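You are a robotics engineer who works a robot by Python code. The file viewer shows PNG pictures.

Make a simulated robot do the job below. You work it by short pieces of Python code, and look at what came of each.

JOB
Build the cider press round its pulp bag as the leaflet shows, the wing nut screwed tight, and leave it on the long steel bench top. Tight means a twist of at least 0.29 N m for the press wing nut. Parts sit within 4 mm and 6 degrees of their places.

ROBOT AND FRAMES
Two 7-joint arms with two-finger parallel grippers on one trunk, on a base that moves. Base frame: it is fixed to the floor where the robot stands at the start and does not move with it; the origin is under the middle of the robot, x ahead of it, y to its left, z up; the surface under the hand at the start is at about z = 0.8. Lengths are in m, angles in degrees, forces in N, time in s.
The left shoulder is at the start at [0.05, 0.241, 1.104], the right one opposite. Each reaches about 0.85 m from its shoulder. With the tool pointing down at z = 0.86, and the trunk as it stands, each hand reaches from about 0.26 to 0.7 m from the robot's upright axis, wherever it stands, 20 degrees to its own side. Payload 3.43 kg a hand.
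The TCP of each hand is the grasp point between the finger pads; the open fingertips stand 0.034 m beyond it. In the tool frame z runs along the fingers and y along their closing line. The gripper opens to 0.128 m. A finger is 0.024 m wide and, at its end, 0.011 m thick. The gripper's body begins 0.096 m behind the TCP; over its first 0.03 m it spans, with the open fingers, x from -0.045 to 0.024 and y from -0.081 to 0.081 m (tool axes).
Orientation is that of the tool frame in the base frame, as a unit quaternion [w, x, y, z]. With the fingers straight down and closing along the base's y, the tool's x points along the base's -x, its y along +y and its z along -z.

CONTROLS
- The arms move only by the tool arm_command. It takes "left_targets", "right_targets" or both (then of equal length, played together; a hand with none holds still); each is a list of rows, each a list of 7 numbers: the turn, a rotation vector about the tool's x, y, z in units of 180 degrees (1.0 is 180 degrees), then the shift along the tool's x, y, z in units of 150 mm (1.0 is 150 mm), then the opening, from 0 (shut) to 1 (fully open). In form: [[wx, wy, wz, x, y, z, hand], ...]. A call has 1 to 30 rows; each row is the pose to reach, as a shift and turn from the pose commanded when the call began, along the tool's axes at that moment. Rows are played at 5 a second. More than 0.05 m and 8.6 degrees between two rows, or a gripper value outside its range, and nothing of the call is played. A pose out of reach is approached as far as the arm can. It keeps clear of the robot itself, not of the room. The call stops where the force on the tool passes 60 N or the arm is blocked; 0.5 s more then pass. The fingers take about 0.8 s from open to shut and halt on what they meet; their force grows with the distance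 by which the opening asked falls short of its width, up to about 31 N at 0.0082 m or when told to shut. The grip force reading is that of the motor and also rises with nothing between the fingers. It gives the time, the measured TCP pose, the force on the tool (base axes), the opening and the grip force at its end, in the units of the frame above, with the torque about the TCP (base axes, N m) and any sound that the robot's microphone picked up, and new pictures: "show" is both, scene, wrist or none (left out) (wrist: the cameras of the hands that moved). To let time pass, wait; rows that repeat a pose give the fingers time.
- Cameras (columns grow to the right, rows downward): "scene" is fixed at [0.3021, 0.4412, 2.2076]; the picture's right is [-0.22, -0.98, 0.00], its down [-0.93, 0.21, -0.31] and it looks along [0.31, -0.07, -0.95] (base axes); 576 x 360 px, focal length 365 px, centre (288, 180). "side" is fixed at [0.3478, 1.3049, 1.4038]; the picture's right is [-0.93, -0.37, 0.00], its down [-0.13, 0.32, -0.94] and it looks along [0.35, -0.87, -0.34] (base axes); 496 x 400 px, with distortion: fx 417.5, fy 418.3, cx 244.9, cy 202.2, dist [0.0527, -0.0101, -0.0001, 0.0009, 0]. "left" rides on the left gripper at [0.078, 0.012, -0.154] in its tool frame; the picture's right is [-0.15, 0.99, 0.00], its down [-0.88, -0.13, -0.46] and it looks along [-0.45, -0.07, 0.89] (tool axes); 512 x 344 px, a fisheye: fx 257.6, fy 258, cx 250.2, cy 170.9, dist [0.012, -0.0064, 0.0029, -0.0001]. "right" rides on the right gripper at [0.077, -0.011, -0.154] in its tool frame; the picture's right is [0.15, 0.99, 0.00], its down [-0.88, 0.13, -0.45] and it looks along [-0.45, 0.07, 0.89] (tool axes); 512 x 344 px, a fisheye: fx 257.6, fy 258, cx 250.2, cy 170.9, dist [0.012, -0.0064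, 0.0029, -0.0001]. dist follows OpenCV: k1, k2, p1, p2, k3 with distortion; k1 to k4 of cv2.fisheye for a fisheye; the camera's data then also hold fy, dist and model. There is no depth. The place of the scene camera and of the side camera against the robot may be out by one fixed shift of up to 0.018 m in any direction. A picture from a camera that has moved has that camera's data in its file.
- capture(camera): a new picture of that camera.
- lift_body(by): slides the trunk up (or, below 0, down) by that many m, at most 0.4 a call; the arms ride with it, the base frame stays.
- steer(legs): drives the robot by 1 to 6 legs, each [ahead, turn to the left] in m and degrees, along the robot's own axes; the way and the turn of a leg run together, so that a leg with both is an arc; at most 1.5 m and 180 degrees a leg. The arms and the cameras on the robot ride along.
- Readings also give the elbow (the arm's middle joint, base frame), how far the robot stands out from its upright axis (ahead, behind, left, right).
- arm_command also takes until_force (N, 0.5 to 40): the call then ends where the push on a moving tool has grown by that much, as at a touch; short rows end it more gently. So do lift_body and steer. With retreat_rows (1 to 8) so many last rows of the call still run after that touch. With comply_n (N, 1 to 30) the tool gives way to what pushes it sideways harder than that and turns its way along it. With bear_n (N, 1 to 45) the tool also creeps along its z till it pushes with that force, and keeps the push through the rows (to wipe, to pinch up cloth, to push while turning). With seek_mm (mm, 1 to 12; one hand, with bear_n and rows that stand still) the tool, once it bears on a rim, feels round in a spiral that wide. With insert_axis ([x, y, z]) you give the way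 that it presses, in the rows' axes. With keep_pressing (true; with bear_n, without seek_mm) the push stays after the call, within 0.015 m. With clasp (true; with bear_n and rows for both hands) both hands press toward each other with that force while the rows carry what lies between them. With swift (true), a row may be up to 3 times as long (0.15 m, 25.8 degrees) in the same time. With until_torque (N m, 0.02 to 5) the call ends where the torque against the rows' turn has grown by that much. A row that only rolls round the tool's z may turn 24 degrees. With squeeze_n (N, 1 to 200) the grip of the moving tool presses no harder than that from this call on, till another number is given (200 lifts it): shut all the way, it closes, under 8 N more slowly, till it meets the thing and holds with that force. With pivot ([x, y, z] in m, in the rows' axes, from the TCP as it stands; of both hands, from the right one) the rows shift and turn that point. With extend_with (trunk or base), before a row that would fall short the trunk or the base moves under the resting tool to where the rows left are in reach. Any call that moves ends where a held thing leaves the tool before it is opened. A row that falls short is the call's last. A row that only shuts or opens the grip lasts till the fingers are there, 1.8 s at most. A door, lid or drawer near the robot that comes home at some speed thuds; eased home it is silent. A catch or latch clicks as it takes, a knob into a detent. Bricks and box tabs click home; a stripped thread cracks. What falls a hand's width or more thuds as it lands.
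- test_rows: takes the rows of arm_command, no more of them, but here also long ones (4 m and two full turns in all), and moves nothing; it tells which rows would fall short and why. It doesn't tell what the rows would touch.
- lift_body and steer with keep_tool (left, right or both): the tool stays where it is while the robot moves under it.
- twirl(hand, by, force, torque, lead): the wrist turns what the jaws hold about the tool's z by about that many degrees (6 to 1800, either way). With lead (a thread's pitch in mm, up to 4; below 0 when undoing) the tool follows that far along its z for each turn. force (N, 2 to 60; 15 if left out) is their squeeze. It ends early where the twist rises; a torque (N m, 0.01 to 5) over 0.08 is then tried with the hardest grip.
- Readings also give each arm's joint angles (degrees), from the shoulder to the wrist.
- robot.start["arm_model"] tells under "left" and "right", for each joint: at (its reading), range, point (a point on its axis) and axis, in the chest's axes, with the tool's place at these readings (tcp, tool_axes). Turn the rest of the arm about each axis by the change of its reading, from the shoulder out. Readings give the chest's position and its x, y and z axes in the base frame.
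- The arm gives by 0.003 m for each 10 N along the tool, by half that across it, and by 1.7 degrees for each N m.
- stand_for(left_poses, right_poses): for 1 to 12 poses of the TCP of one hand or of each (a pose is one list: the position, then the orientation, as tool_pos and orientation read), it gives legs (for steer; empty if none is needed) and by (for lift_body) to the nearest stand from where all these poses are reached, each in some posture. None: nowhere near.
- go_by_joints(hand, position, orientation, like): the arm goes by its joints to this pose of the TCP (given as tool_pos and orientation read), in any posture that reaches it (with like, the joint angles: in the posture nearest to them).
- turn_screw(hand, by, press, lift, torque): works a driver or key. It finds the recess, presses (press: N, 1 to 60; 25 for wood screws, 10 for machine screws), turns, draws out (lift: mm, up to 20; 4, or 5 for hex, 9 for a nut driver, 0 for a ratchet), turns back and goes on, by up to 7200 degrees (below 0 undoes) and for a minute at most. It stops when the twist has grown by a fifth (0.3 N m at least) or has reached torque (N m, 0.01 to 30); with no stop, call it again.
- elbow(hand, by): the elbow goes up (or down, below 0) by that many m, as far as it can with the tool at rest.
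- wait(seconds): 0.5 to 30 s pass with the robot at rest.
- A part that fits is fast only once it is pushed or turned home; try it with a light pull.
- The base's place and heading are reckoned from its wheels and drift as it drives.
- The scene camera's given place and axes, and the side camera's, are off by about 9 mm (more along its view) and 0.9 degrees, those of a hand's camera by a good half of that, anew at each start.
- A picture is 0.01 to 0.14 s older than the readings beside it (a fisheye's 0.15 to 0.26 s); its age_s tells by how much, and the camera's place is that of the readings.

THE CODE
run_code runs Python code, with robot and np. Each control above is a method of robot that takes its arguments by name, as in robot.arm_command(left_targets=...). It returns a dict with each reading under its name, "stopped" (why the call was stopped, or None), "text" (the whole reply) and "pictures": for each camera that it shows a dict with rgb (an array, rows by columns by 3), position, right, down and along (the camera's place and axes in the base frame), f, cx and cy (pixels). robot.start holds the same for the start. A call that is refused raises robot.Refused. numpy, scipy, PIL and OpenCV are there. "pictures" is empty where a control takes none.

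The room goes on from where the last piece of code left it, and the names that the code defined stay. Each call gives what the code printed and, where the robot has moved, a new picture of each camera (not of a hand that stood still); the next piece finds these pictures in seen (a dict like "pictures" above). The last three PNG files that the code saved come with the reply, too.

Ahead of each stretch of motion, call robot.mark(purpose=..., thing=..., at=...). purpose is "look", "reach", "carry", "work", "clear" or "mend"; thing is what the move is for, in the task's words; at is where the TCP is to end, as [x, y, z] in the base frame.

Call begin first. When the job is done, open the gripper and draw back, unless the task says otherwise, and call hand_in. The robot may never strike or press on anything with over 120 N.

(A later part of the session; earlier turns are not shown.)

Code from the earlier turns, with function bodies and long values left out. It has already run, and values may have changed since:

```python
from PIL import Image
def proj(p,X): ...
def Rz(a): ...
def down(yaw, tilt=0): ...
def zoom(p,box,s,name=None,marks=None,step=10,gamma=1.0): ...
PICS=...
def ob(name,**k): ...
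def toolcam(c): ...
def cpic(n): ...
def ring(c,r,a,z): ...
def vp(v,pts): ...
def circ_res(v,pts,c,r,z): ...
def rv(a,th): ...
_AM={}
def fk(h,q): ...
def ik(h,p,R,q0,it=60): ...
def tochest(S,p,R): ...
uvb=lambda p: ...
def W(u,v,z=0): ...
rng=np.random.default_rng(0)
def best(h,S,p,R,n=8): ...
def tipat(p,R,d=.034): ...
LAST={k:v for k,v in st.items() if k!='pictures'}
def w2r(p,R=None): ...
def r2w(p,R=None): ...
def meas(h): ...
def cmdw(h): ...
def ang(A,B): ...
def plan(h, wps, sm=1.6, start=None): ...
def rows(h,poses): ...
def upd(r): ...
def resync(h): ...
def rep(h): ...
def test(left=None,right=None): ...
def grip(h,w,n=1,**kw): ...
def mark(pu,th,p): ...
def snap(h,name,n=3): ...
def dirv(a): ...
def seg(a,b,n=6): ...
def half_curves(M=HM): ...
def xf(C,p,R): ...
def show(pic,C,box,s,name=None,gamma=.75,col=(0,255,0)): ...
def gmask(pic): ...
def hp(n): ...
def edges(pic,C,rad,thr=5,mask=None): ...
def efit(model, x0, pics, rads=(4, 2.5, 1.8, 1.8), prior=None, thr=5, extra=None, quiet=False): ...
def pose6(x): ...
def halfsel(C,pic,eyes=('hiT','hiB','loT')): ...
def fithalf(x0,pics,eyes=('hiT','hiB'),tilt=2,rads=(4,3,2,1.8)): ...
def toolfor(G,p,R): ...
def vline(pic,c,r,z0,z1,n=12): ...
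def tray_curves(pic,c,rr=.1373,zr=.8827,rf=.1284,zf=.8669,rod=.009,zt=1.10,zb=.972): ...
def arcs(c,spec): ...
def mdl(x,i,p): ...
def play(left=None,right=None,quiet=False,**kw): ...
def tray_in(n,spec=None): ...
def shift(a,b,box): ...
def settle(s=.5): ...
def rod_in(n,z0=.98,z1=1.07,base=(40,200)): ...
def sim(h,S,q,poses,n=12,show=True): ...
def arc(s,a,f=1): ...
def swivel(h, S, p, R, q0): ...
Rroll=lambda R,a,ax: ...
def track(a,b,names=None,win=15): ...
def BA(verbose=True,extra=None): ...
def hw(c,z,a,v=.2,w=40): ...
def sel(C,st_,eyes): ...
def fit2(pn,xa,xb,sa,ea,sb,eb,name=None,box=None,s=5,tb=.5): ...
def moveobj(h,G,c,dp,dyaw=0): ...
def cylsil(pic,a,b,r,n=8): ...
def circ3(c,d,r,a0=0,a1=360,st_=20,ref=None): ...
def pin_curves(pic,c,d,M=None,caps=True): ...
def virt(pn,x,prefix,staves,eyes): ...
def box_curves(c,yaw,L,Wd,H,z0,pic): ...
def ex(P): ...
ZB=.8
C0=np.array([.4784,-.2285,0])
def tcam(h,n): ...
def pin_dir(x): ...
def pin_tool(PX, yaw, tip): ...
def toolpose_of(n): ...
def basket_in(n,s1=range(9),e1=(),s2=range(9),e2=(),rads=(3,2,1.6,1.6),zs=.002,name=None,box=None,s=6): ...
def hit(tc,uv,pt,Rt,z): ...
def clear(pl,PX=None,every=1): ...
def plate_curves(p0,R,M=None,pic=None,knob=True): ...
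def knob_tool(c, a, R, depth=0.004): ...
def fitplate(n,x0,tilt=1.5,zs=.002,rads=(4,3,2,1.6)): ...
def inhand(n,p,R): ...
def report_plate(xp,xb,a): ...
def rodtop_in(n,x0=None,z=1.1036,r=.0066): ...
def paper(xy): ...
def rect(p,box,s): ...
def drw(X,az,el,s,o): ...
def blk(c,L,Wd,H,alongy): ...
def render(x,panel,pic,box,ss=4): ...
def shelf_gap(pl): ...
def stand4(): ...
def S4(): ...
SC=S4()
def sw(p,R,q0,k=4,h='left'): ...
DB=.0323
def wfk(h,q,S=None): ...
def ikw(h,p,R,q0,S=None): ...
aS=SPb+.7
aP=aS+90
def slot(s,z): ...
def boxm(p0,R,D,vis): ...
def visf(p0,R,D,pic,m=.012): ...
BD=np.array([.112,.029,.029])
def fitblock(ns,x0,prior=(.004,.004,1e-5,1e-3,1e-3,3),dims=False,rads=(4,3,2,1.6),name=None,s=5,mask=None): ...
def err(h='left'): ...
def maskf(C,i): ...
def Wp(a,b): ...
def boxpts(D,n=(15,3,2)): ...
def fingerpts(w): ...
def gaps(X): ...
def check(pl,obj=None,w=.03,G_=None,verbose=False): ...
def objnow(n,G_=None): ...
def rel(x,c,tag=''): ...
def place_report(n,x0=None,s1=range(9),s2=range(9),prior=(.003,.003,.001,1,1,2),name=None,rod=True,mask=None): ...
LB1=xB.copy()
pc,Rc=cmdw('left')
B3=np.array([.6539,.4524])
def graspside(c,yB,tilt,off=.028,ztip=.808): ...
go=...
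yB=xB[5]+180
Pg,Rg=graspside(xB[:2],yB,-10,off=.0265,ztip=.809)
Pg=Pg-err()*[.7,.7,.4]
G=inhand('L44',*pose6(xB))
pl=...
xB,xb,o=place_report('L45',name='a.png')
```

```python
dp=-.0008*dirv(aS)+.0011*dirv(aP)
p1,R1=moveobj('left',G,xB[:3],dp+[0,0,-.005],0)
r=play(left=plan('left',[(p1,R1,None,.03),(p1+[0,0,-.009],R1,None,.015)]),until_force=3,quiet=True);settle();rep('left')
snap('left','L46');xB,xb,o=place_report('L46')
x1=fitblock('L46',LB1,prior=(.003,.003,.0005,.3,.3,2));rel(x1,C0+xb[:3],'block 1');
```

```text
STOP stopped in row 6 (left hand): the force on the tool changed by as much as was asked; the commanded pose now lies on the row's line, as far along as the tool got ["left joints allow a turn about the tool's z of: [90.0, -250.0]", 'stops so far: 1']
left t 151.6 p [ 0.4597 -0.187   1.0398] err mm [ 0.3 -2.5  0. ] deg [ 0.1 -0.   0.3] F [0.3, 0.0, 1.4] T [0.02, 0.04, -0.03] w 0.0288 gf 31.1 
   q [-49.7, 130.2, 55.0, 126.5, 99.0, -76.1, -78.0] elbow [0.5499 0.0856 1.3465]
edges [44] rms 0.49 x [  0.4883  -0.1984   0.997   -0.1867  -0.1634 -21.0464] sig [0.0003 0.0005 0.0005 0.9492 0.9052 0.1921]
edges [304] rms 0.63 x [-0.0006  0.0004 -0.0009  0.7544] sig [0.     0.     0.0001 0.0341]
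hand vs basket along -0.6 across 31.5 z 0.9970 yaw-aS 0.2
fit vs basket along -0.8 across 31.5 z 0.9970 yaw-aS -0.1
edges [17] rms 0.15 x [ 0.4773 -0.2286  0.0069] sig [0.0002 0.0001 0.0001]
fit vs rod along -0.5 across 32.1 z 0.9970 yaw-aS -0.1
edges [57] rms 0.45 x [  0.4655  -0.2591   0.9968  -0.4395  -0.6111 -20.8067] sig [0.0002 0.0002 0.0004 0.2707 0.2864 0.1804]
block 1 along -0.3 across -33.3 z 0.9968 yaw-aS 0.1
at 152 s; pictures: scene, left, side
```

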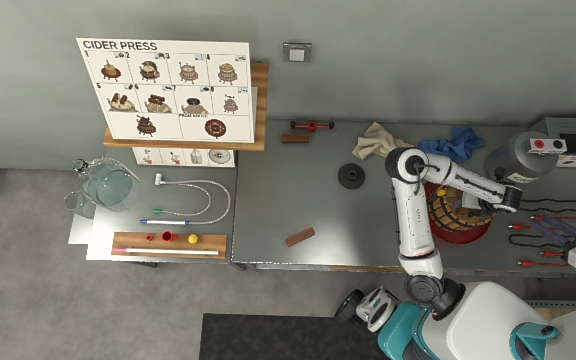

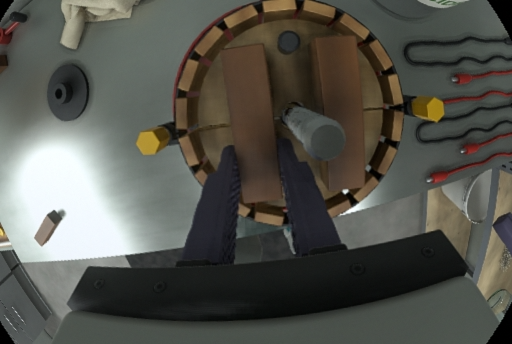

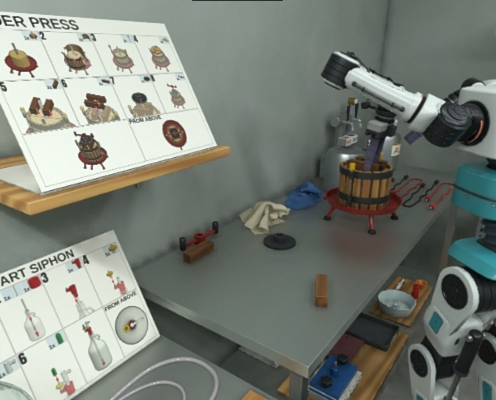

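```python
LB2=xB.copy()
pc,Rc=cmdw('left');qn=np.array(LAST['left_joint angles'])
B2=np.array([.5109,.3473]);yB=191.6
Pg,Rg=graspside(B2,yB,0,off=0,ztip=.807)
go=plan('left',[(pc-Rc[:,2]*.03+[0,0,.035],Rc,.04,.13),(np.r_[Wp(-.05,.09),1.115],down(163,-6),.05,.2),((.57,.0,1.06),down(172,-4),.08,.235),((.57,.2,.97),down(184,0),.128,.235),(Pg+[.005,-.025,.075],down(yB-1),.128,.22),(Pg+[0,0,.05],Rg,.128,.15)],start=(pc,Rc,.04/.128))
check(go);r=test(left=go)
G_=(np.array([0,0,.041]),Rz(0)@np.array([[0,1.,0],[1,0,0],[0,0,-1]]))
Gs=G;G=G_;print(np.degrees(np.arctan2(*(Rg@G[1])[[1,0],0])))
y0=np.degrees(np.arctan2(*(Rg@G[1])[[1,0],0]))
back=plan('left',[(Pg,None,None,.1),hw(B2+[.004,-.008],.85,y0,.14),hw((.60,.17),.95,y0-10,.22),hw((.615,-.03),1.06,y0-25,.22),hw(Wp(.055,.05),1.085,y0-32.5),hw(Wp(DB+.004,0),1.065,y0-32.5,.14),hw(Wp(DB,0),1.037,y0-32.5,.07)],start=go[-1])
check(back,boxpts(BD));test(left=go+back);G=Gs
q=sim('left',SC,qn,[(p,R) for p,R,g in (go+back)[::3]],n=4)
```

```text
{'hand-rod': 8, 'hand-pinL': 22, 'hand-knobN': 7, 'hand-basket': 6} shelf 0.150
19 rows: every row is in reach
-78.40000000000002
{'hand-rod': 34, 'hand-pinL': 26, 'hand-pinR': 28, 'hand-basket': 34, 'obj-rod': 9, 'obj-pinL': 42, 'obj-pinR': 43, 'obj-knobF': 15, 'obj-basket': 28} shelf 0.149
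44 rows: every row is in reach
  q [-47. 130.  54. 127. 101. -76. -79.] err 0.0002 margin 17 elbow [0.546 0.093 1.353]
  q [-38. 126.  57. 126. 111. -85. -83.] err 0.0000 margin 17 elbow [0.538 0.13  1.364]
  q [ -29.   97.   48.  130.  103. -100.  -93.] err 0.0000 margin 14 elbow [0.536 0.24  1.259]
  q [ -46.   69.   68.  129.   88. -113. -110.] err 0.0001 margin 2 elbow [0.471 0.314 1.149]
  q [ -57.   46.   77.  126.   78. -113. -131.] err 0.0001 margin 2 elbow [0.361 0.364 1.104]
  q [ -61.   26.   82.  121.   70. -107. -151.] err 0.0000 margin 3 elbow [0.254 0.371 1.085]
  q [ -62.   19.   80.  114.   66. -100. -161.] err 0.0000 margin 4 elbow [0.214 0.365 1.082]
  q [ -60.   17.   75.  111.   61.  -96. -163.] err 0.0000 margin 4 elbow [0.211 0.356 1.066]
  q [ -60.   23.   80.  118.   66. -105. -156.] err 0.0000 margin 6 elbow [0.241 0.366 1.076]
  q [ -55.   43.   78.  121.   74. -113. -138.] err 0.0000 margin 2 elbow [0.349 0.363 1.092]
  q [ -54.   66.   75.  119.   87. -113. -123.] err 0.0001 margin 2 elbow [0.453 0.33  1.15 ]
  q [ -49.   91.   70.  111.   98. -109. -115.] err 0.0000 margin 2 elbow [0.53  0.255 1.227]
  q [ -50.  112.   66.  105.  107.  -99. -108.] err 0.0000 margin 8 elbow [0.557 0.17  1.297]
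  q [ -53.  130.   64.   98.  113.  -91. -104.] err 0.0000 margin 13 elbow [0.552 0.081 1.34 ]
  q [ -55.  135.   61.  100.  113.  -84. -100.] err 0.0000 margin 11 elbow [0.549 0.057 1.343]
at 152 s; pictures: scene, side
```

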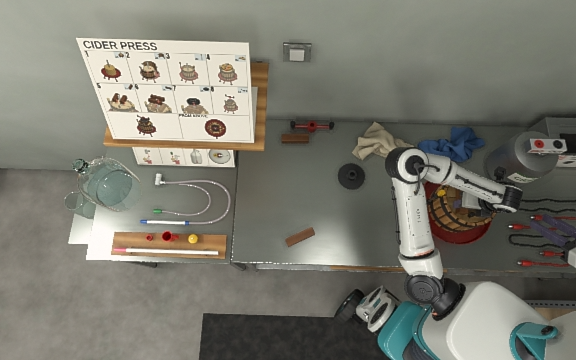

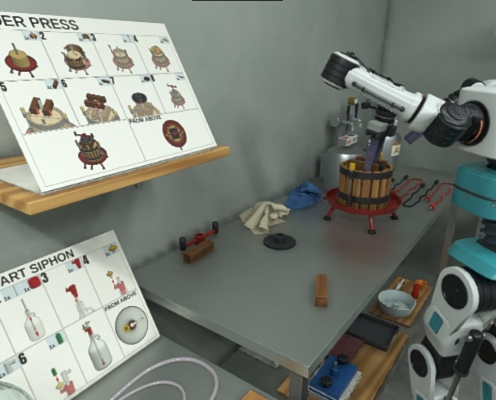

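```python
mark('clear','block',pc+[0,0,.065])
grip('left',.04,quiet=True);snap('left','L47')
Pg,Rg=graspside(B2,yB,-8,off=0,ztip=.808)
go=plan('left',[(pc-Rc[:,2]*.03+[0,0,.035],Rc,.04,.13),(np.r_[Wp(-.05,.09),1.115],down(163,-8),.05,.2),((.575,.0,1.06),down(172,-10),.08,.235),((.575,.2,.97),down(184,-10),.128,.235),(Pg+[.0,-.025,.075],down(yB-1,-8),.128,.22),(Pg-Rg[:,2]*.05,Rg,.128,.15)])
check(go);r=test(left=go)
if 'every row' in r['text']:
    mark('reach','block',go[-1][0])
    r=play(left=go,quiet=True);settle();rep('left');snap('left','L48')
    xB=fitblock('L48',[*B2,ZB,0,0,101.6],dims=True,name='a.png');xB=fitblock('L48',xB[:6])
_=place_report('L47',LB2)
```

```text
info  ['left_mean force: [0.34, 0.03, 0.06]', 'right_mean force: [0.09, 0.49, -0.18]', "left joints allow a turn about the tool's z of: [90.0, -250.0]", 'stops so far: 1']
{'hand-rod': 8, 'hand-pinL': 22, 'hand-knobN': 7, 'hand-basket': 6} shelf 0.175
19 rows: every row is in reach
info  ["left joints allow a turn about the tool's z of: [10.0, -350.0]", 'stops so far: 1']
left t 157.1 p [0.5005 0.3432 0.8909] err mm [ 1.  -1.8 -0.3] deg [-0.2 -0.1  0. ] F [0.9, 0.9, -0.6] T [0.01, -0.01, -0.03] w 0.1272 gf 0.1 
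   q [-60.9, 10.3, 81.2, 121.8, 61.7, -94.5, -163.4] elbow [0.1691 0.3462 1.0713]
edges [77] rms 0.4 x [  0.508    0.3486   0.8      0.      -0.     101.7866   0.1115   0.0289   0.0301] sig [0.0002 0.0001 0.     0.001  0.001  0.1272 0.0004 0.0002 0.0007]
edges [77] rms 0.42 x [  0.5078   0.3486   0.8      0.      -0.     101.8269] sig [0.0001 0.0001 0.     0.001  0.001  0.1288]
edges [41] rms 0.36 x [  0.4884  -0.1984   0.9972  -0.3081  -0.4275 -21.6691] sig [0.0003 0.0005 0.0005 0.9444 0.9187 0.1748]
edges [309] rms 0.62 x [-0.0006  0.0005 -0.0009  0.7648] sig [0.     0.     0.0001 0.0339]
hand vs basket along -0.8 across 31.4 z 0.9970 yaw-aS -0.1
fit vs basket along -0.7 across 31.5 z 0.9972 yaw-aS -0.7
edges [19] rms 0.19 x [ 0.4772 -0.2286  0.0069] sig [0.0002 0.0001 0.0001]
fit vs rod along -0.4 across 32.2 z 0.9972 yaw-aS -0.7
at 157 s; pictures: scene, left, side, a.png
```

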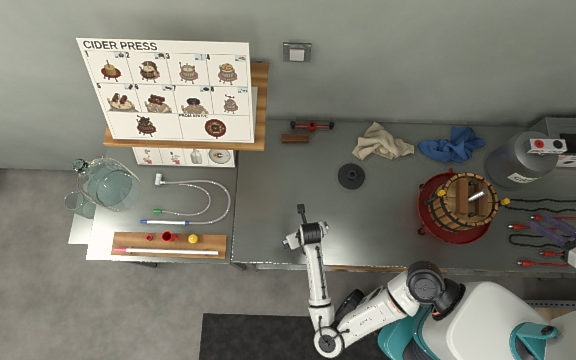

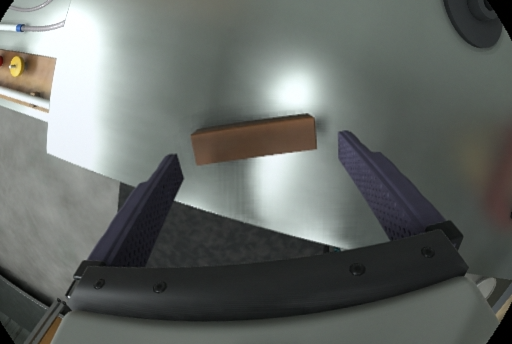

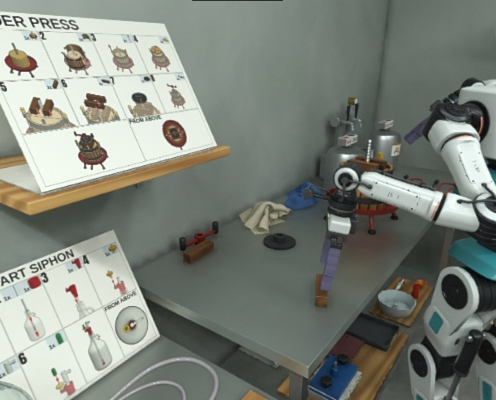

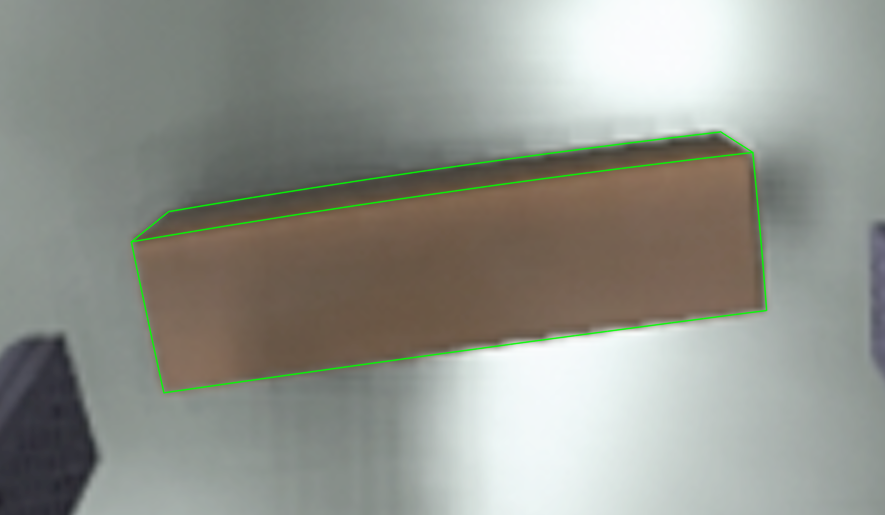

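```python
yB=xB[5]+90;Pg,Rg=graspside(xB[:2],yB,-8,off=-.0012,ztip=.808);Pg=Pg-err()*[.7,.7,.4]
mark('reach','block',Pg)
play(left=plan('left',[(Pg-Rg[:,2]*.025,Rg,.128,.12),(Pg,Rg,.128,.08)]),quiet=True)
grip('left',0,quiet=True);settle();rep('left');snap('left','L49')
xB=fitblock('L49',xB,name='a.png')
G=inhand('L49',*pose6(xB));print(G)
pl=plan('left',[hw(xB[:2]+[.004,-.008],.85,xB[5],.14),hw((.605,.17),.95,xB[5]-10,.22),hw((.625,-.03),1.06,aP+8,.22),hw(Wp(.07,.06),1.08,aP),hw(Wp(.055,.004),1.07,aP,.16),hw(Wp(DB+.002,.002),1.055,aP,.12),hw(Wp(DB-.001,.002),1.036,aP,.07)])
check(pl,boxpts(BD),w=.112);r=test(left=pl)
```

```text
info  ["left joints allow a turn about the tool's z of: [10.0, -360.0]", 'stops so far: 1']
info  ['left_mean force: [0.01, 0.04, 0.07]', 'right_mean force: [-0.02, 0.07, -0.13]', "left joints allow a turn about the tool's z of: [10.0, -360.0]", 'stops so far: 1']
left t 160.2 p [0.5036 0.3463 0.8417] err mm [-0.1 -2.8 -0.1] deg [-0.1  0.   0.3] F [0.4, -0.1, -0.2] T [0.0, 0.01, 0.01] w 0.1112 gf 31.4 
   q [-58.3, 9.3, 74.4, 116.8, 56.1, -88.2, -165.5] elbow [0.173  0.3372 1.0538]
edges [68] rms 0.51 x [  0.5082   0.3488   0.8      0.      -0.     101.8116] sig [0.0001 0.0002 0.     0.001  0.001  0.1127]
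(array([-0.0015,  0.0001,  0.0414]), array([[ 0.0053, -0.9903,  0.1391],
       [-1.    , -0.0047,  0.0046],
       [-0.0039, -0.1391, -0.9903]]))
{'hand-rod': 44, 'hand-pinL': 30, 'hand-pinR': 36, 'hand-basket': 33, 'obj-rod': 8, 'obj-pinL': 39, 'obj-pinR': 44, 'obj-knobF': 14, 'obj-basket': 27} shelf 0.167
23 rows: every row is in reach
at 160 s; pictures: scene, left, side, a.png
```

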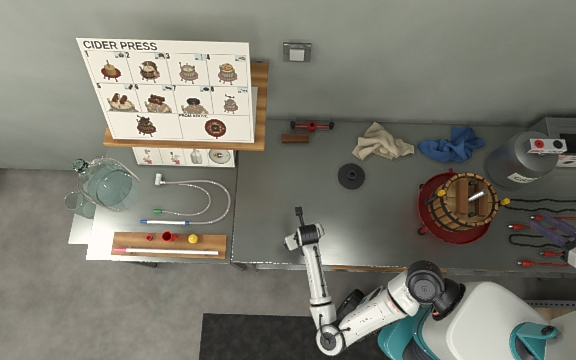

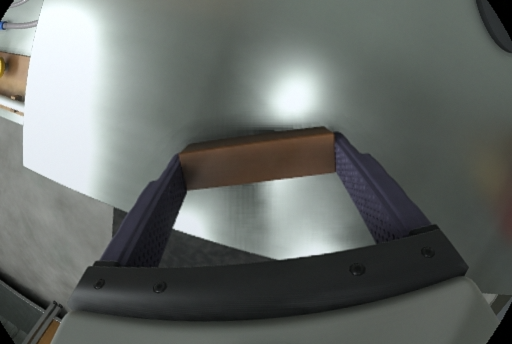

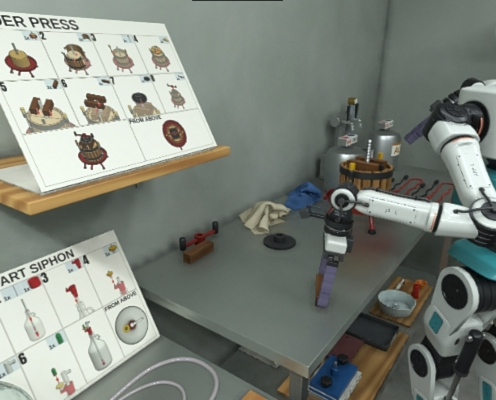

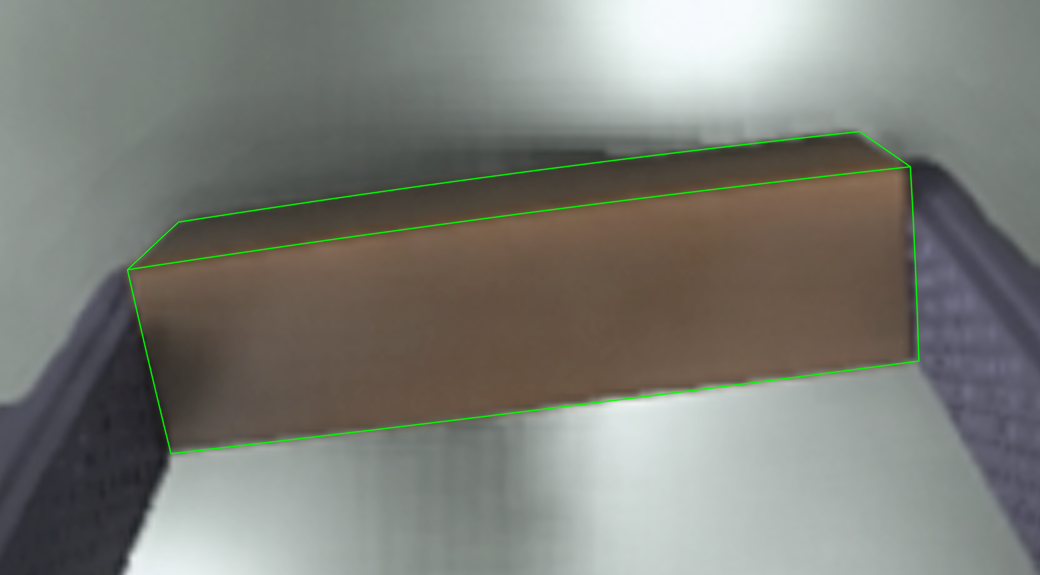

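```python
mark('carry','block',pl[-1][0]-[0,0,.01])
r=play(left=pl,quiet=True);settle();rep('left');snap('left','L50')
xB,xb,o=place_report('L50',name='a.png')
zoom(hp('L50'),(90,0,430,260),3,'b.png');
```

```text
info  ["left joints allow a turn about the tool's z of: [80.0, -270.0]", 'stops so far: 1']
left t 165.7 p [ 0.5067 -0.2403  1.0772] err mm [ 2.2 -4.3  0. ] deg [0.  0.1 0. ] F [-0.1, 1.0, -1.1] T [0.04, 0.02, -0.01] w 0.1112 gf 30.7 
   q [-52.0, 134.4, 58.8, 107.9, 106.0, -79.9, -92.4] elbow [0.5469 0.0616 1.3507]
edges [67] rms 0.38 x [ 0.5116 -0.24    1.0342 -0.8746 -1.5061 69.0614] sig [0.0002 0.0003 0.0006 0.7502 0.4041 0.247 ]
edges [294] rms 0.51 x [-0.0001  0.0014 -0.0008  0.8196] sig [0.0001 0.0001 0.0001 0.0423]
hand vs basket along 35.1 across -0.1 z 1.0345 yaw-aS -0.0
fit vs basket along 35.7 across -0.1 z 1.0342 yaw-aS 0.0
edges [24] rms 0.27 x [ 0.4778 -0.2275  0.0073] sig [0.0001 0.0001 0.0001]
fit vs rod along 36.0 across 0.4 z 1.0342 yaw-aS 0.0
at 166 s; pictures: scene, left, side, a.png, b.png
```

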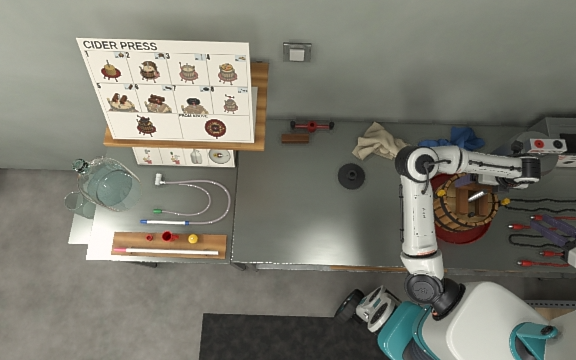

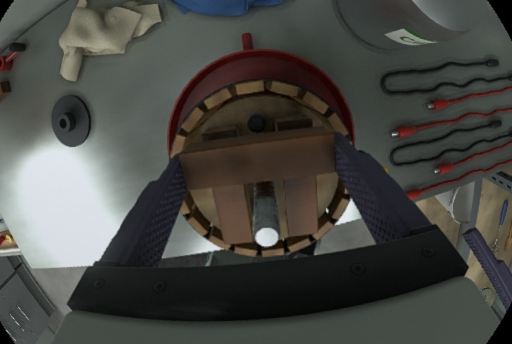

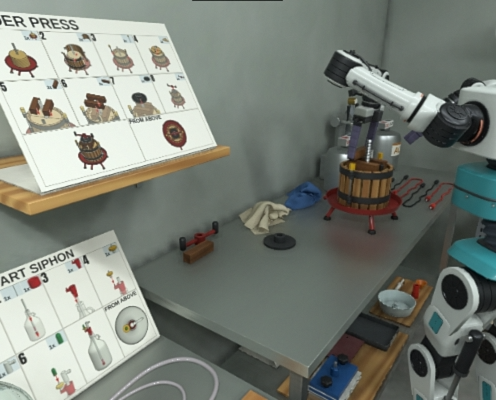

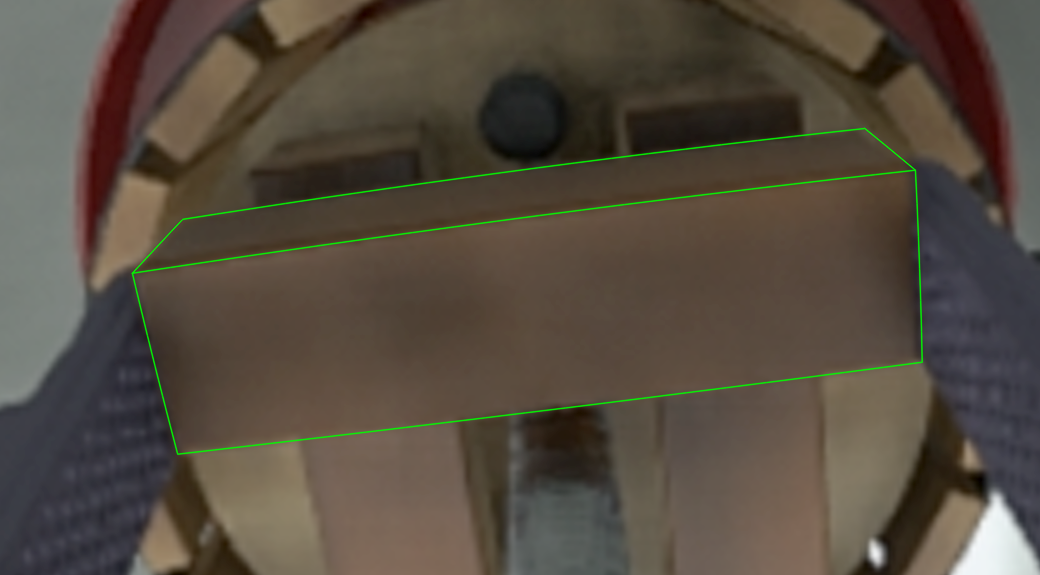

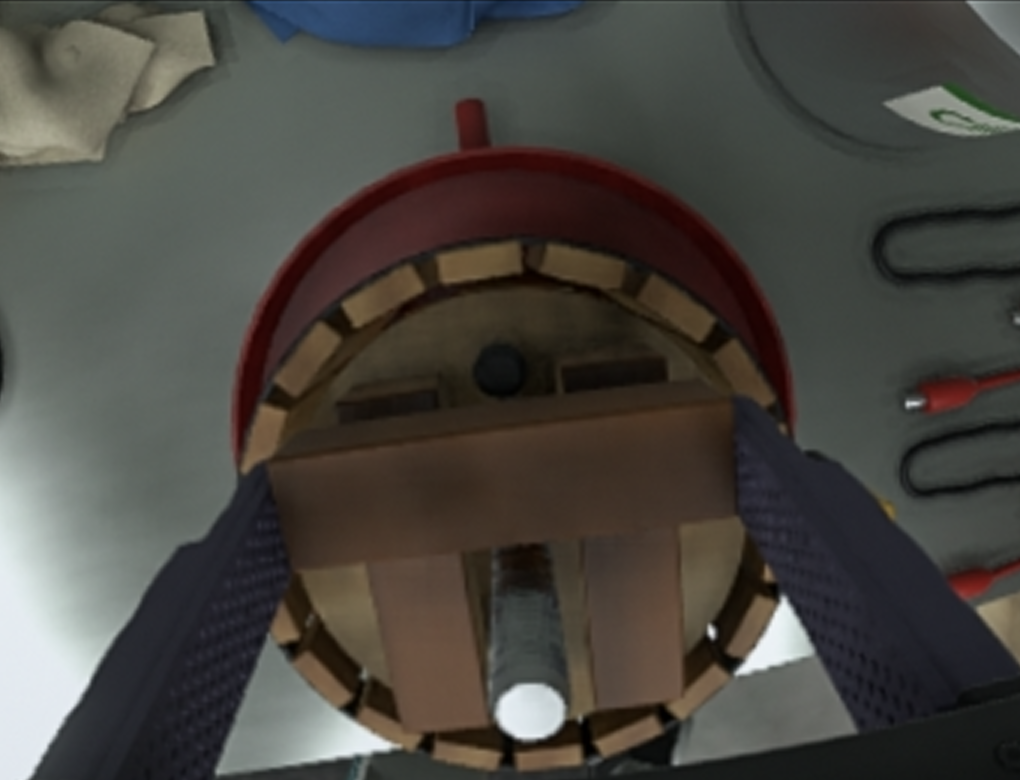

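```python
dp=-.0028*dirv(aS)-.0002*dirv(aP)
p1,R1=moveobj('left',G,xB[:3],dp+[0,0,-.004],0)
r=play(left=plan('left',[(p1,R1,None,.03),(p1+[0,0,-.009],R1,None,.015)]),until_force=3,quiet=True);settle();rep('left')
snap('left','L51');xB,xb,o=place_report('L51')
```

```text
STOP stopped in row 5 (left hand): the force on the tool changed by as much as was asked; the commanded pose now lies on the row's line, as far along as the tool got ["left joints allow a turn about the tool's z of: [80.0, -270.0]", 'stops so far: 1']
left t 167.8 p [ 0.5034 -0.2378  1.0697] err mm [ 1.5 -2.6 -0.1] deg [0.1 0.1 0. ] F [-0.2, 0.3, 1.3] T [0.03, 0.01, 0.01] w 0.1112 gf 30.8 
   q [-52.4, 134.5, 58.3, 108.9, 105.3, -79.0, -91.4] elbow [0.5465 0.0627 1.3509]
edges [63] rms 0.36 x [ 0.5069 -0.2398  1.0264 -0.8013 -1.109  69.0208] sig [0.0002 0.0003 0.0005 0.7354 0.4453 0.2531]
edges [290] rms 0.51 x [-0.0012  0.0003 -0.0011  0.7707] sig [0.0001 0.0001 0.0001 0.0399]
hand vs basket along 31.8 across -0.4 z 1.0274 yaw-aS -0.1
fit vs basket along 31.9 across -0.2 z 1.0264 yaw-aS -0.0
edges [24] rms 0.28 x [ 0.4767 -0.2285  0.0072] sig [0.0001 0.0001 0.0001]
fit vs rod along 32.3 across 0.3 z 1.0264 yaw-aS -0.0
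at 168 s; pictures: scene, left, side
```

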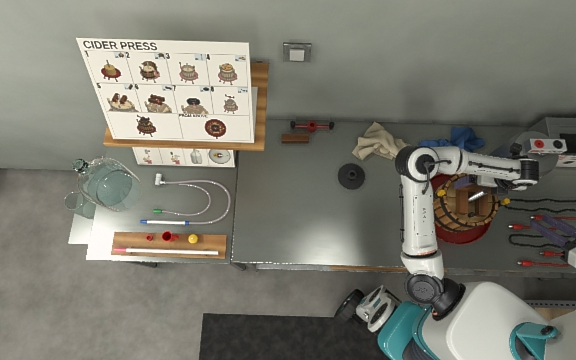

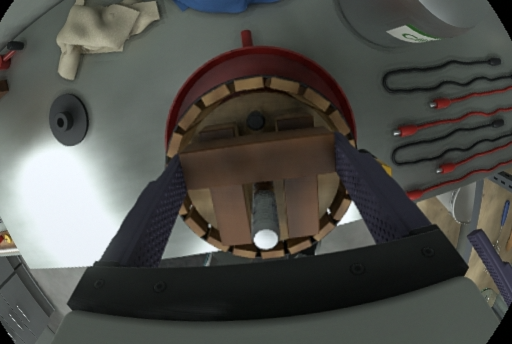

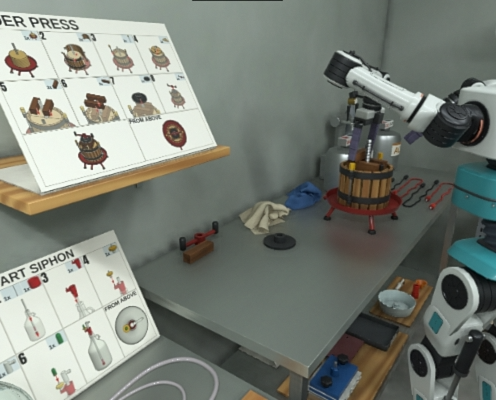

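```python
UB1=xB.copy()
snap('scene','SC9',5);snap('side','SD9',5)
print([ (k,PICS[k]['cam']) for k in PICS if PICS[k]['cam'] in('scene','side')])
x4=fitblock(['SC9','SD9','L43','L33'],[.915,.27,ZB,0,0,77],prior=(.008,.008,1e-5,1e-3,1e-3,5),rads=(4,3,2,1.5,1.5))
ims=[]
for n,s in(('SC9',8),('SD9',8),('L43',4),('L33',4)):
    p=hp(n);C=boxm(*pose6(x4),BD,visf(*pose6(x4),BD,p));c=proj(p,np.array([x4[:3]]))[0];h=320//s
    ims.append(show(p,C,(int(c[0])-h,int(c[1])-h,int(c[0])+h,int(c[1])+h),s))
Image.fromarray(np.vstack([np.hstack(ims[:2]),np.hstack(ims[2:])])).save('a.png')
```

```text
[('sc', 'scene'), ('sd', 'side'), ('sc8', 'scene'), ('sd8', 'side'), ('sd21', 'side'), ('SC9', 'scene'), ('SD9', 'side')]
edges [77, 87, 51, 39] rms 0.57 x [ 0.9104  0.2723  0.8    -0.      0.     79.5424] sig [0.0003 0.0002 0.     0.001  0.001  0.3544]
at 168 s; pictures: a.png
```

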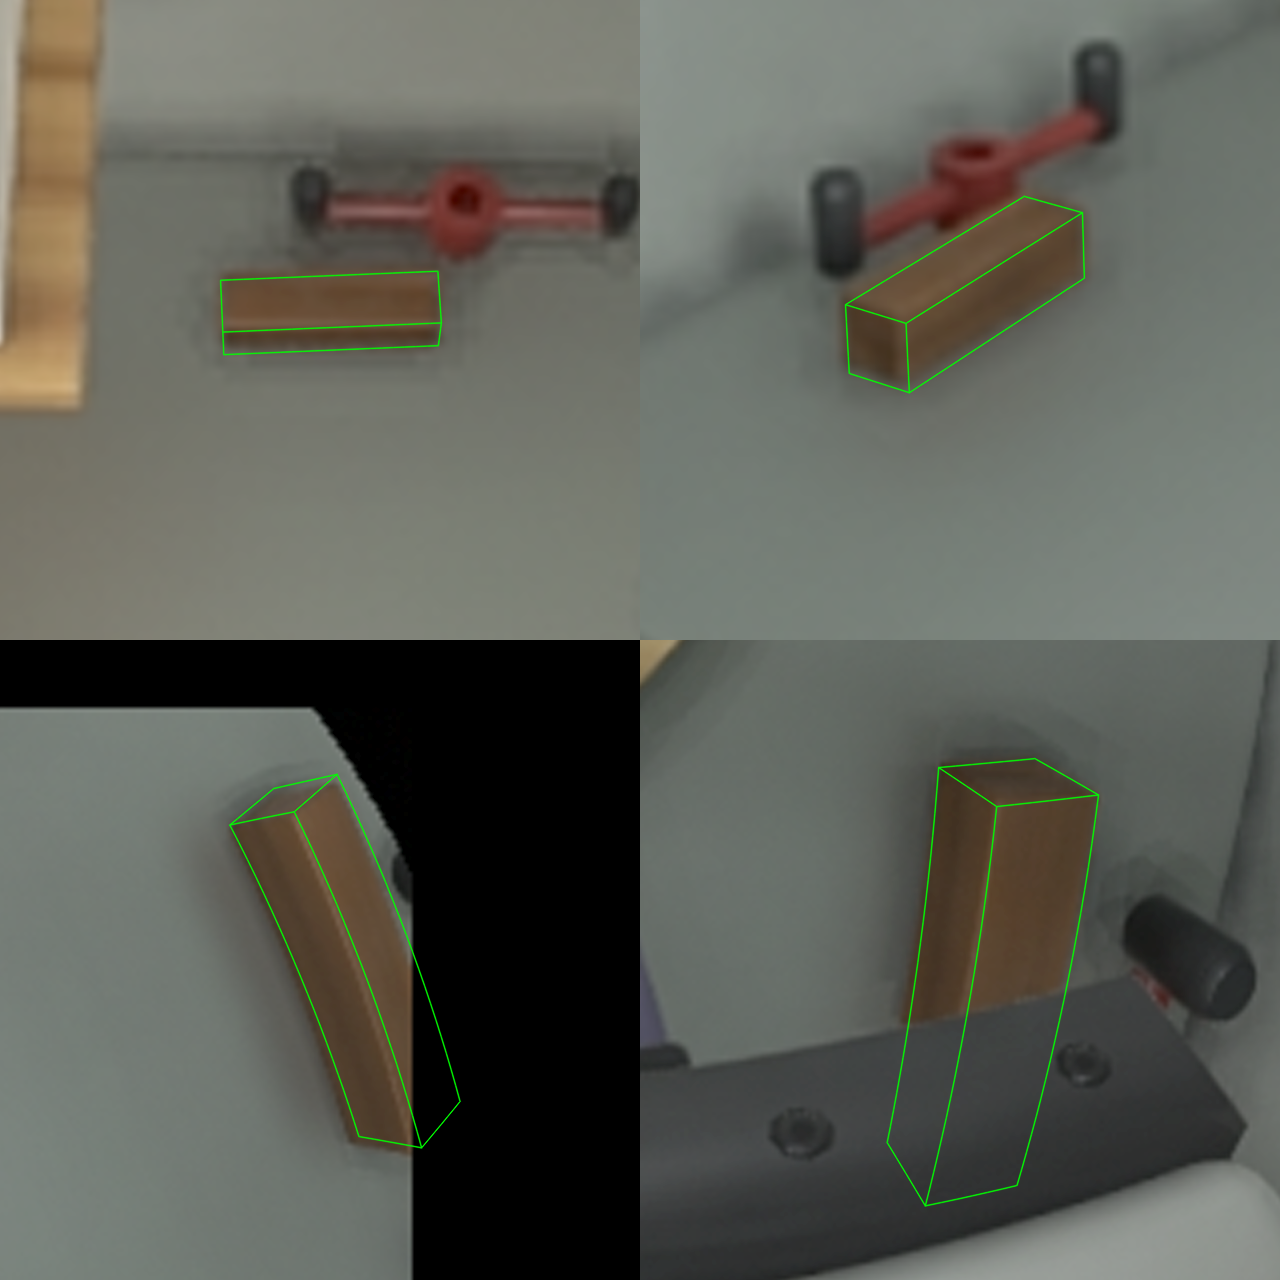

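```python
pc,Rc=cmdw('left');qn=np.array(LAST['left_joint angles'])
B4=np.array([.911,.272]);yB=168
def mkgo(t):
    Pg,Rg=graspside(B4,yB,t,off=-.005,ztip=.812)
    return Pg,Rg,plan('left',[(pc-Rc[:,2]*.02+[0,0,.03],Rc,.128,.13),(np.r_[Wp(.085,.02),1.135],down(160,-10),.128,.2),((.66,-.08,1.09),down(163,-18),.128,.235),((.78,.14,.98),down(166,t),.128,.235),(Pg-Rg[:,2]*.06+[0,0,.01],Rg,.128,.2)],start=(pc,Rc,1))
for t in(-25,-30,-35):
    Pg,Rg,go=mkgo(t);w=Pg-Rg[:,2]*.236;print(t,'wrist dist',np.linalg.norm(w-[.268,.089,1.215]))
    r=test(left=go+plan('left',[(Pg,Rg,None,.1)],start=go[-1]))
check(go)
```

```text
-25 wrist dist 0.5957830363416221
26 rows: left hand would fall short: row 18, 19, 20, 21, 22, 23, 24, 25, 26 (row 18: joint 1, 7 at its end (1 is at the shoulder); short by 0.014 m and 0.0 degrees; another posture of the arm reaches the last pose; with extend_with the robot looks for a place from which the rows are in reach)
-30 wrist dist 0.5820852806821882
26 rows: left hand would fall short: row 19, 20, 21, 22, 23, 24, 25, 26 (row 19: joint 1, 7 at its end (1 is at the shoulder); short by 0.034 m and 0.0 degrees; another posture of the arm reaches the last pose; with extend_with the robot looks for a place from which the rows are in reach)
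-35 wrist dist 0.5703927987847267
26 rows: left hand would fall short: row 19, 20, 21, 22, 23, 24, 25, 26 (row 19: joint 1, 7 at its end (1 is at the shoulder); short by 0.023 m and 0.0 degrees; another posture of the arm reaches the last pose; with extend_with the robot looks for a place from which the rows are in reach)
{'hand-pinL': 22, 'hand-pinR': 28, 'hand-basket': 33} shelf 0.056
at 168 s; pictures: scene, side
```

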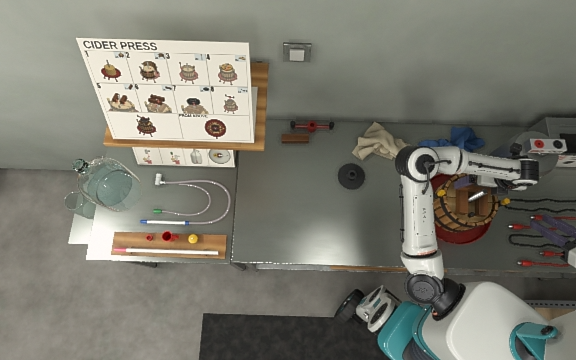

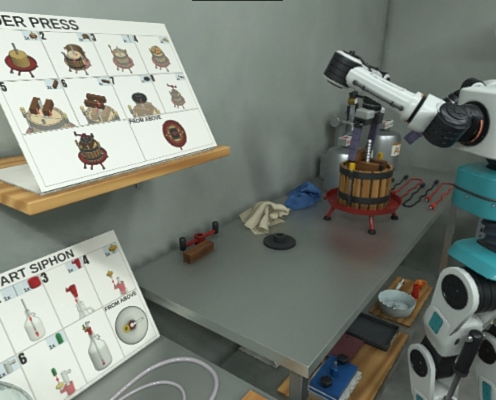

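```python
def allsol(P,R,S=None,n=30,h='left'):
    S=S or SC;out=[];rg=_AM[h][5];pc_,Rc_=tochest(S,P,R)
    for k in range(n):
        q0=rg[:,0]+rng.random(7)*(rg[:,1]-rg[:,0]);q,e=ik(h,pc_,Rc_,q0,it=80)
        if e<5e-4:
            if any(np.abs(o_[:,:]-q).max(1).min()<10 for o_ in [np.array([x[1] for x in o]) for o in out]): continue
            o=swivel(h,S,P,R,q)
            if o: out.append(o)
    for o in out:
        b=max(o,key=lambda e:e[2]);print('   best',b[1],'m %.0f'%b[2],b[3].round(2),' from',o[0][1],'to',o[-1][1])
for yB_,t in((168,-30),(-12,30)):
    print(yB_,t);Pg,Rg=graspside(B4,yB_,t,off=-.005*np.sign(-t),ztip=.812);allsol(Pg,Rg)
    print(' place');Pp,Rp=graspside(Wp(-DB,0),aS+(180 if t<0 else 0),t,off=-.005*np.sign(-t),ztip=1.039);allsol(Pp,Rp)
Pg,Rg,go=mkgo(-30);q=sim('left',SC,qn,[(p,R) for p,R,g in go[::3]+[(Pg,Rg,1)]],n=4)
```

```text
168 -30
   best [ 62.  51. 115.  42. 128.  61. -67.] m 32 [0.56 0.11 1.12]  from [ 89.  63. 145.  42.  80.  42. -73.] to [ 43.  47.  95.  42. 157.  69. -56.]
   best [-23.  87. -22.  42. -40.  31. -27.] m 40 [0.52 0.27 1.19]  from [  17.   50.   67.   42. -162.   70.  -36.] to [  85.   88. -141.   42.  -24.   29.  -34.]
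   best [ 34.  47.  86.  42.  -9. -71. 131.] m 40 [0.53 0.14 1.06]  from [  89.   88. -145.   42.  157.  -29.  146.] to [  89.   63.  145.   42. -101.  -42.  107.]
 place
   best [ 106.   43.  -93.  134.   78. -104.  -58.] m 10 [0.56 0.02 1.28]  from [ 156.   17. -145.  134.   99.  -53.  -57.] to [  93.   42.  -81.  134.   74. -113.  -61.]
   best [-57. 140.  69. 134. -96.  90. 124.] m 7 [0.54 0.03 1.35]  from [-45. 145.  57. 134. -92.  79. 125.] to [-60. 139.  73. 134. -97.  93. 123.]
   best [ 105.   43.  -93.  134. -102.  104.  122.] m 10 [0.56 0.02 1.28]  from [ 156.   17. -144.  134.  -81.   53.  123.] to [  93.   42.  -81.  134. -106.  113.  119.]
   best [-58. 140.  71. 134.  83. -92. -56.] m 7 [0.54 0.03 1.34]  from [-64. 138.  76. 134.  82. -96. -57.] to [-48. 143.  60. 134.  87. -82. -56.]
-12 30
   best [ 167.  117. -145.   42.   67.  -55.  -18.] m 2 [0.49 0.27 1.09]  from [ 167.  117. -145.   42.   67.  -55.  -18.] to [ 167.  117. -145.   42.   67.  -55.  -18.]
   best [-25.  72.  19.  42.  92. -45. -16.] m 40 [0.5  0.28 1.13]  from [  89.   63.  145.   42. -100.  -42.  -73.] to [  89.   88. -145.   42.  157.  -29.  -34.]
   best [  67.   89. -121.   42.  -26.   29.  148.] m 24 [0.53 0.26 1.2 ]  from [  89.   88. -145.   42.  -23.   29.  146.] to [  17.   50.   67.   42. -162.   70.  144.]
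   best [ 62.  51. 115.  42. 129.  61. 113.] m 32 [0.56 0.11 1.12]  from [ 89.  63. 145.  42.  80.  42. 107.] to [ 40.  47.  92.  42. 162.  69. 127.]
 place
   best [-55. 141.  67. 134. -96.  89. -56.] m 6 [0.54 0.03 1.35]  from [-64. 138.  76. 134. -98.  96. -57.] to [-45. 145.  57. 134. -92.  80. -55.]
   best [ 105.   43.  -93.  134.   78. -104.  122.] m 10 [0.56 0.02 1.28]  from [  93.   42.  -81.  134.   74. -113.  119.] to [ 156.   16. -145.  134.   99.  -52.  123.]
   best [ 107.   43.  -94.  134. -101.  103.  -58.] m 10 [0.56 0.02 1.29]  from [  93.   42.  -81.  134. -106.  113.  -61.] to [ 156.   16. -145.  134.  -81.   52.  -57.]
   best [-58. 140.  71. 134.  83. -92. 124.] m 7 [0.54 0.03 1.34]  from [-64. 138.  76. 134.  82. -96. 123.] to [-48. 143.  60. 134.  87. -82. 124.]
  q [-50. 135.  57. 109. 107. -79. -92.] err 0.0000 margin 12 elbow [0.543 0.066 1.357]
  q [ -46.  134.   57.  100.  110.  -85. -101.] err 0.0000 margin 13 elbow [0.537 0.076 1.369]
  q [ -38.  114.   49.  109.   96.  -87. -108.] err 0.0000 margin 18 elbow [0.547 0.176 1.32 ]
  q [ -28.   84.   45.  115.   74.  -96. -124.] err 0.0000 margin 19 elbow [0.52  0.269 1.197]
  q [ -33.   61.   56.  111.   57.  -93. -149.] err 0.0000 margin 18 elbow [0.454 0.306 1.096]
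  q [ -36.   54.   61.   93.   56.  -78. -169.] err 0.0000 margin 3 elbow [0.425 0.318 1.077]
  q [ -64.   64.   65.   75.   73.  -56. -170.] err 0.1902 margin 2 elbow [0.435 0.344 1.157]
  q [ -44.   74.   23.   58.   82.  -35. -170.] err 0.2007 margin 2 elbow [0.486 0.299 1.149]
at 168 s; pictures: none, as the robot has not moved
```

```python
lean=lambda yaw,t,a=-12:Rroll(down(yaw),-t,dirv(a+90))
yB=-12;t=30
Pg,Rg=graspside(B4,yB,t,off=.004,ztip=.812)
go=plan('left',[(pc-Rc[:,2]*.02+[0,0,.03],Rc,.128,.13),(np.r_[Wp(.10,.02),1.135],lean(172,10),.128,.2),((.64,-.13,1.10),lean(215,14),.128,.235,42),((.71,.02,1.03),lean(268,22),.128,.235,42),((.79,.18,.96),lean(320,28),.128,.235,42),(Pg-Rg[:,2]*.055+[0,0,.005],Rg,.128,.2,42)],start=(pc,Rc,1))
check(go);dn=plan('left',[(Pg,Rg,None,.1)],start=go[-1]);r=test(left=go+dn)
Gs=G;c4=np.r_[B4,ZB];G=(Rg.T@(c4-Pg),Rg.T@Rz(78))
def hwt(c,z,a,t,v=.2,w=40):
    R=Rroll(Rz(a),t,dirv(a));cc=np.r_[c[:2],z+BD[2]/2];return toolfor(G,cc-R[:,2]*BD[2]/2,R)+(None,v,w)
def mkback(start=None):
    return plan('left',[hwt(B4+[-.02,.003],.84,78,0,.14),hwt((.76,.15),.93,76,5,.22),hwt((.58,-.02),1.06,72,20,.22),hwt(Wp(-.052,.11),1.08,aP,18),hwt(Wp(-.05,.008),1.07,aP,3,.16),hwt(Wp(-DB-.004,.002),1.055,aP,0,.12),hwt(Wp(-DB-.002,.002),1.036,aP,0,.07)],start=start)
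back=mkback(dn[-1]);check(back,boxpts(BD),w=.112);r=test(left=go+dn+back)
q=sim('left',SC,qn,[(p,R) for p,R,g in (go+dn+back)[::3]+back[-1:]],n=4)
print([round(np.degrees(np.arccos(-R[2,2]))) for p,R,g in back]);G=Gs
```

```text
{'hand-pinL': 22, 'hand-pinR': 28, 'hand-basket': 33} shelf 0.055
32 rows: left hand would fall short: row 24 (row 24: joint 7 at its end (1 is at the shoulder); short by 0.021 m and 205.0 degrees; another posture of the arm reaches the last pose; with extend_with the robot looks for a place from which the rows are in reach)
{'hand-rod': 28, 'hand-pinL': 30, 'hand-pinR': 32, 'hand-basket': 32, 'obj-rod': 11, 'obj-pinL': 28, 'obj-pinR': 44, 'obj-knobN': 14, 'obj-basket': 27} shelf 0.059
56 rows: left hand would fall short: row 14, 27 (row 14: joint 7 at its end (1 is at the shoulder); short by 0.044 m and 195.0 degrees; another posture of the arm reaches the last pose; with extend_with the robot looks for a place from which the rows are in reach)
  q [-50. 135.  57. 109. 107. -79. -92.] err 0.0000 margin 12 elbow [0.543 0.066 1.357]
  q [-46. 136.  56.  98. 110. -85. -94.] err 0.0000 margin 11 elbow [0.536 0.069 1.372]
  q [-42. 127.  50. 100. 105. -84. -78.] err 0.0000 margin 14 elbow [0.543 0.116 1.358]
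  q [-34. 114.  42. 107.  97. -86. -58.] err 0.0000 margin 23 elbow [0.544 0.183 1.322]
  q [-26.  94.  37. 113.  82. -91. -41.] err 0.0000 margin 24 elbow [0.533 0.249 1.24 ]
  q [-24.  73.  43. 115.  65. -99. -32.] err 0.0000 margin 16 elbow [0.499 0.282 1.141]
  q [-27.  58.  53. 110.  55. -97. -27.] err 0.0000 margin 15 elbow [0.454 0.297 1.08 ]
  q [-26.  50.  59. 100.  49. -90. -20.] err 0.0000 margin 19 elbow [0.426 0.296 1.048]
  q [-20.  51.  60.  75.  47. -79. -17.] err 0.0000 margin 27 elbow [0.441 0.28  1.044]
  q [-14.  55.  58.  59.  48. -72. -17.] err 0.0000 margin 38 elbow [0.463 0.268 1.055]
  q [ -4.  57.  48.  45.  49. -63. -22.] err 0.0000 margin 43 elbow [0.484 0.247 1.061]
  q [-10.  56.  54.  54.  48. -68. -19.] err 0.0002 margin 45 elbow [0.471 0.26  1.056]
  q [-21.  48.  60.  88.  46. -86.  -1.] err 0.0001 margin 29 elbow [0.427 0.28  1.031]
  q [ -21.   48.   59.  111.   49. -105.   17.] err 0.0000 margin 10 elbow [0.427 0.282 1.033]
  q [ -28.   65.   57.  123.   70. -113.   45.] err 0.0000 margin 2 elbow [0.473 0.296 1.109]
  q [ -27.   87.   55.  128.   95. -110.   71.] err 0.0000 margin 2 elbow [0.524 0.264 1.213]
  q [-29. 110.  55. 134. 108. -95.  92.] err 0.0000 margin 8 elbow [0.538 0.204 1.317]
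  q [-34. 135.  58. 135. 103. -82. 112.] err 0.0000 margin 8 elbow [0.515 0.098 1.404]
  q [-42. 145.  57. 135.  91. -79. 123.] err 0.0001 margin 2 elbow [0.507 0.039 1.407]
  q [-43. 145.  57. 135.  90. -79. 124.] err 0.0000 margin 2 elbow [0.51  0.036 1.403]
[30, 30, 29, 28, 27, 26, 25, 23, 21, 19, 16, 14, 12, 10, 11, 11, 12, 14, 19, 23, 27, 30, 30, 30]
at 168 s; pictures: scene, side
```

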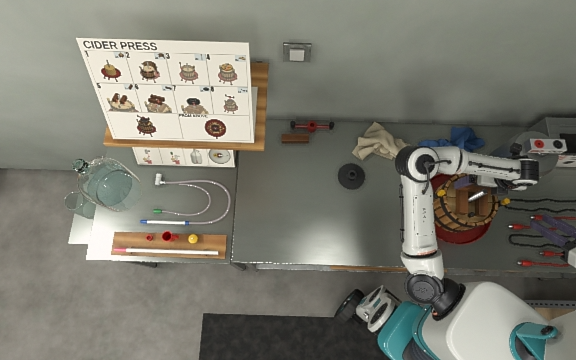

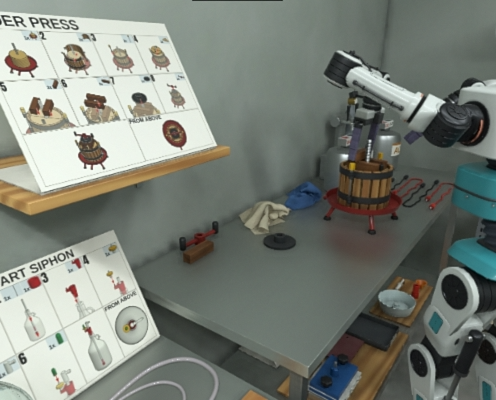

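```python
_rows0=rows
def rows(h,v):
    A=np.array(_rows0(h,v),float);prev=np.zeros(3)
    for a in A:
        n=np.linalg.norm(a[:3])
        if n>1e-6:
            alt=a[:3]*(n-2)/n
            if np.linalg.norm(alt-prev)<np.linalg.norm(a[:3]-prev): a[:3]=alt
        prev=a[:3].copy()
    return A.tolist()
r=test(left=go+dn);r=test(left=go+dn+back);print(len(go))
```

```text
32 rows: every row is in reach
56 rows: every row is in reach
27
at 168 s; pictures: scene, side
```

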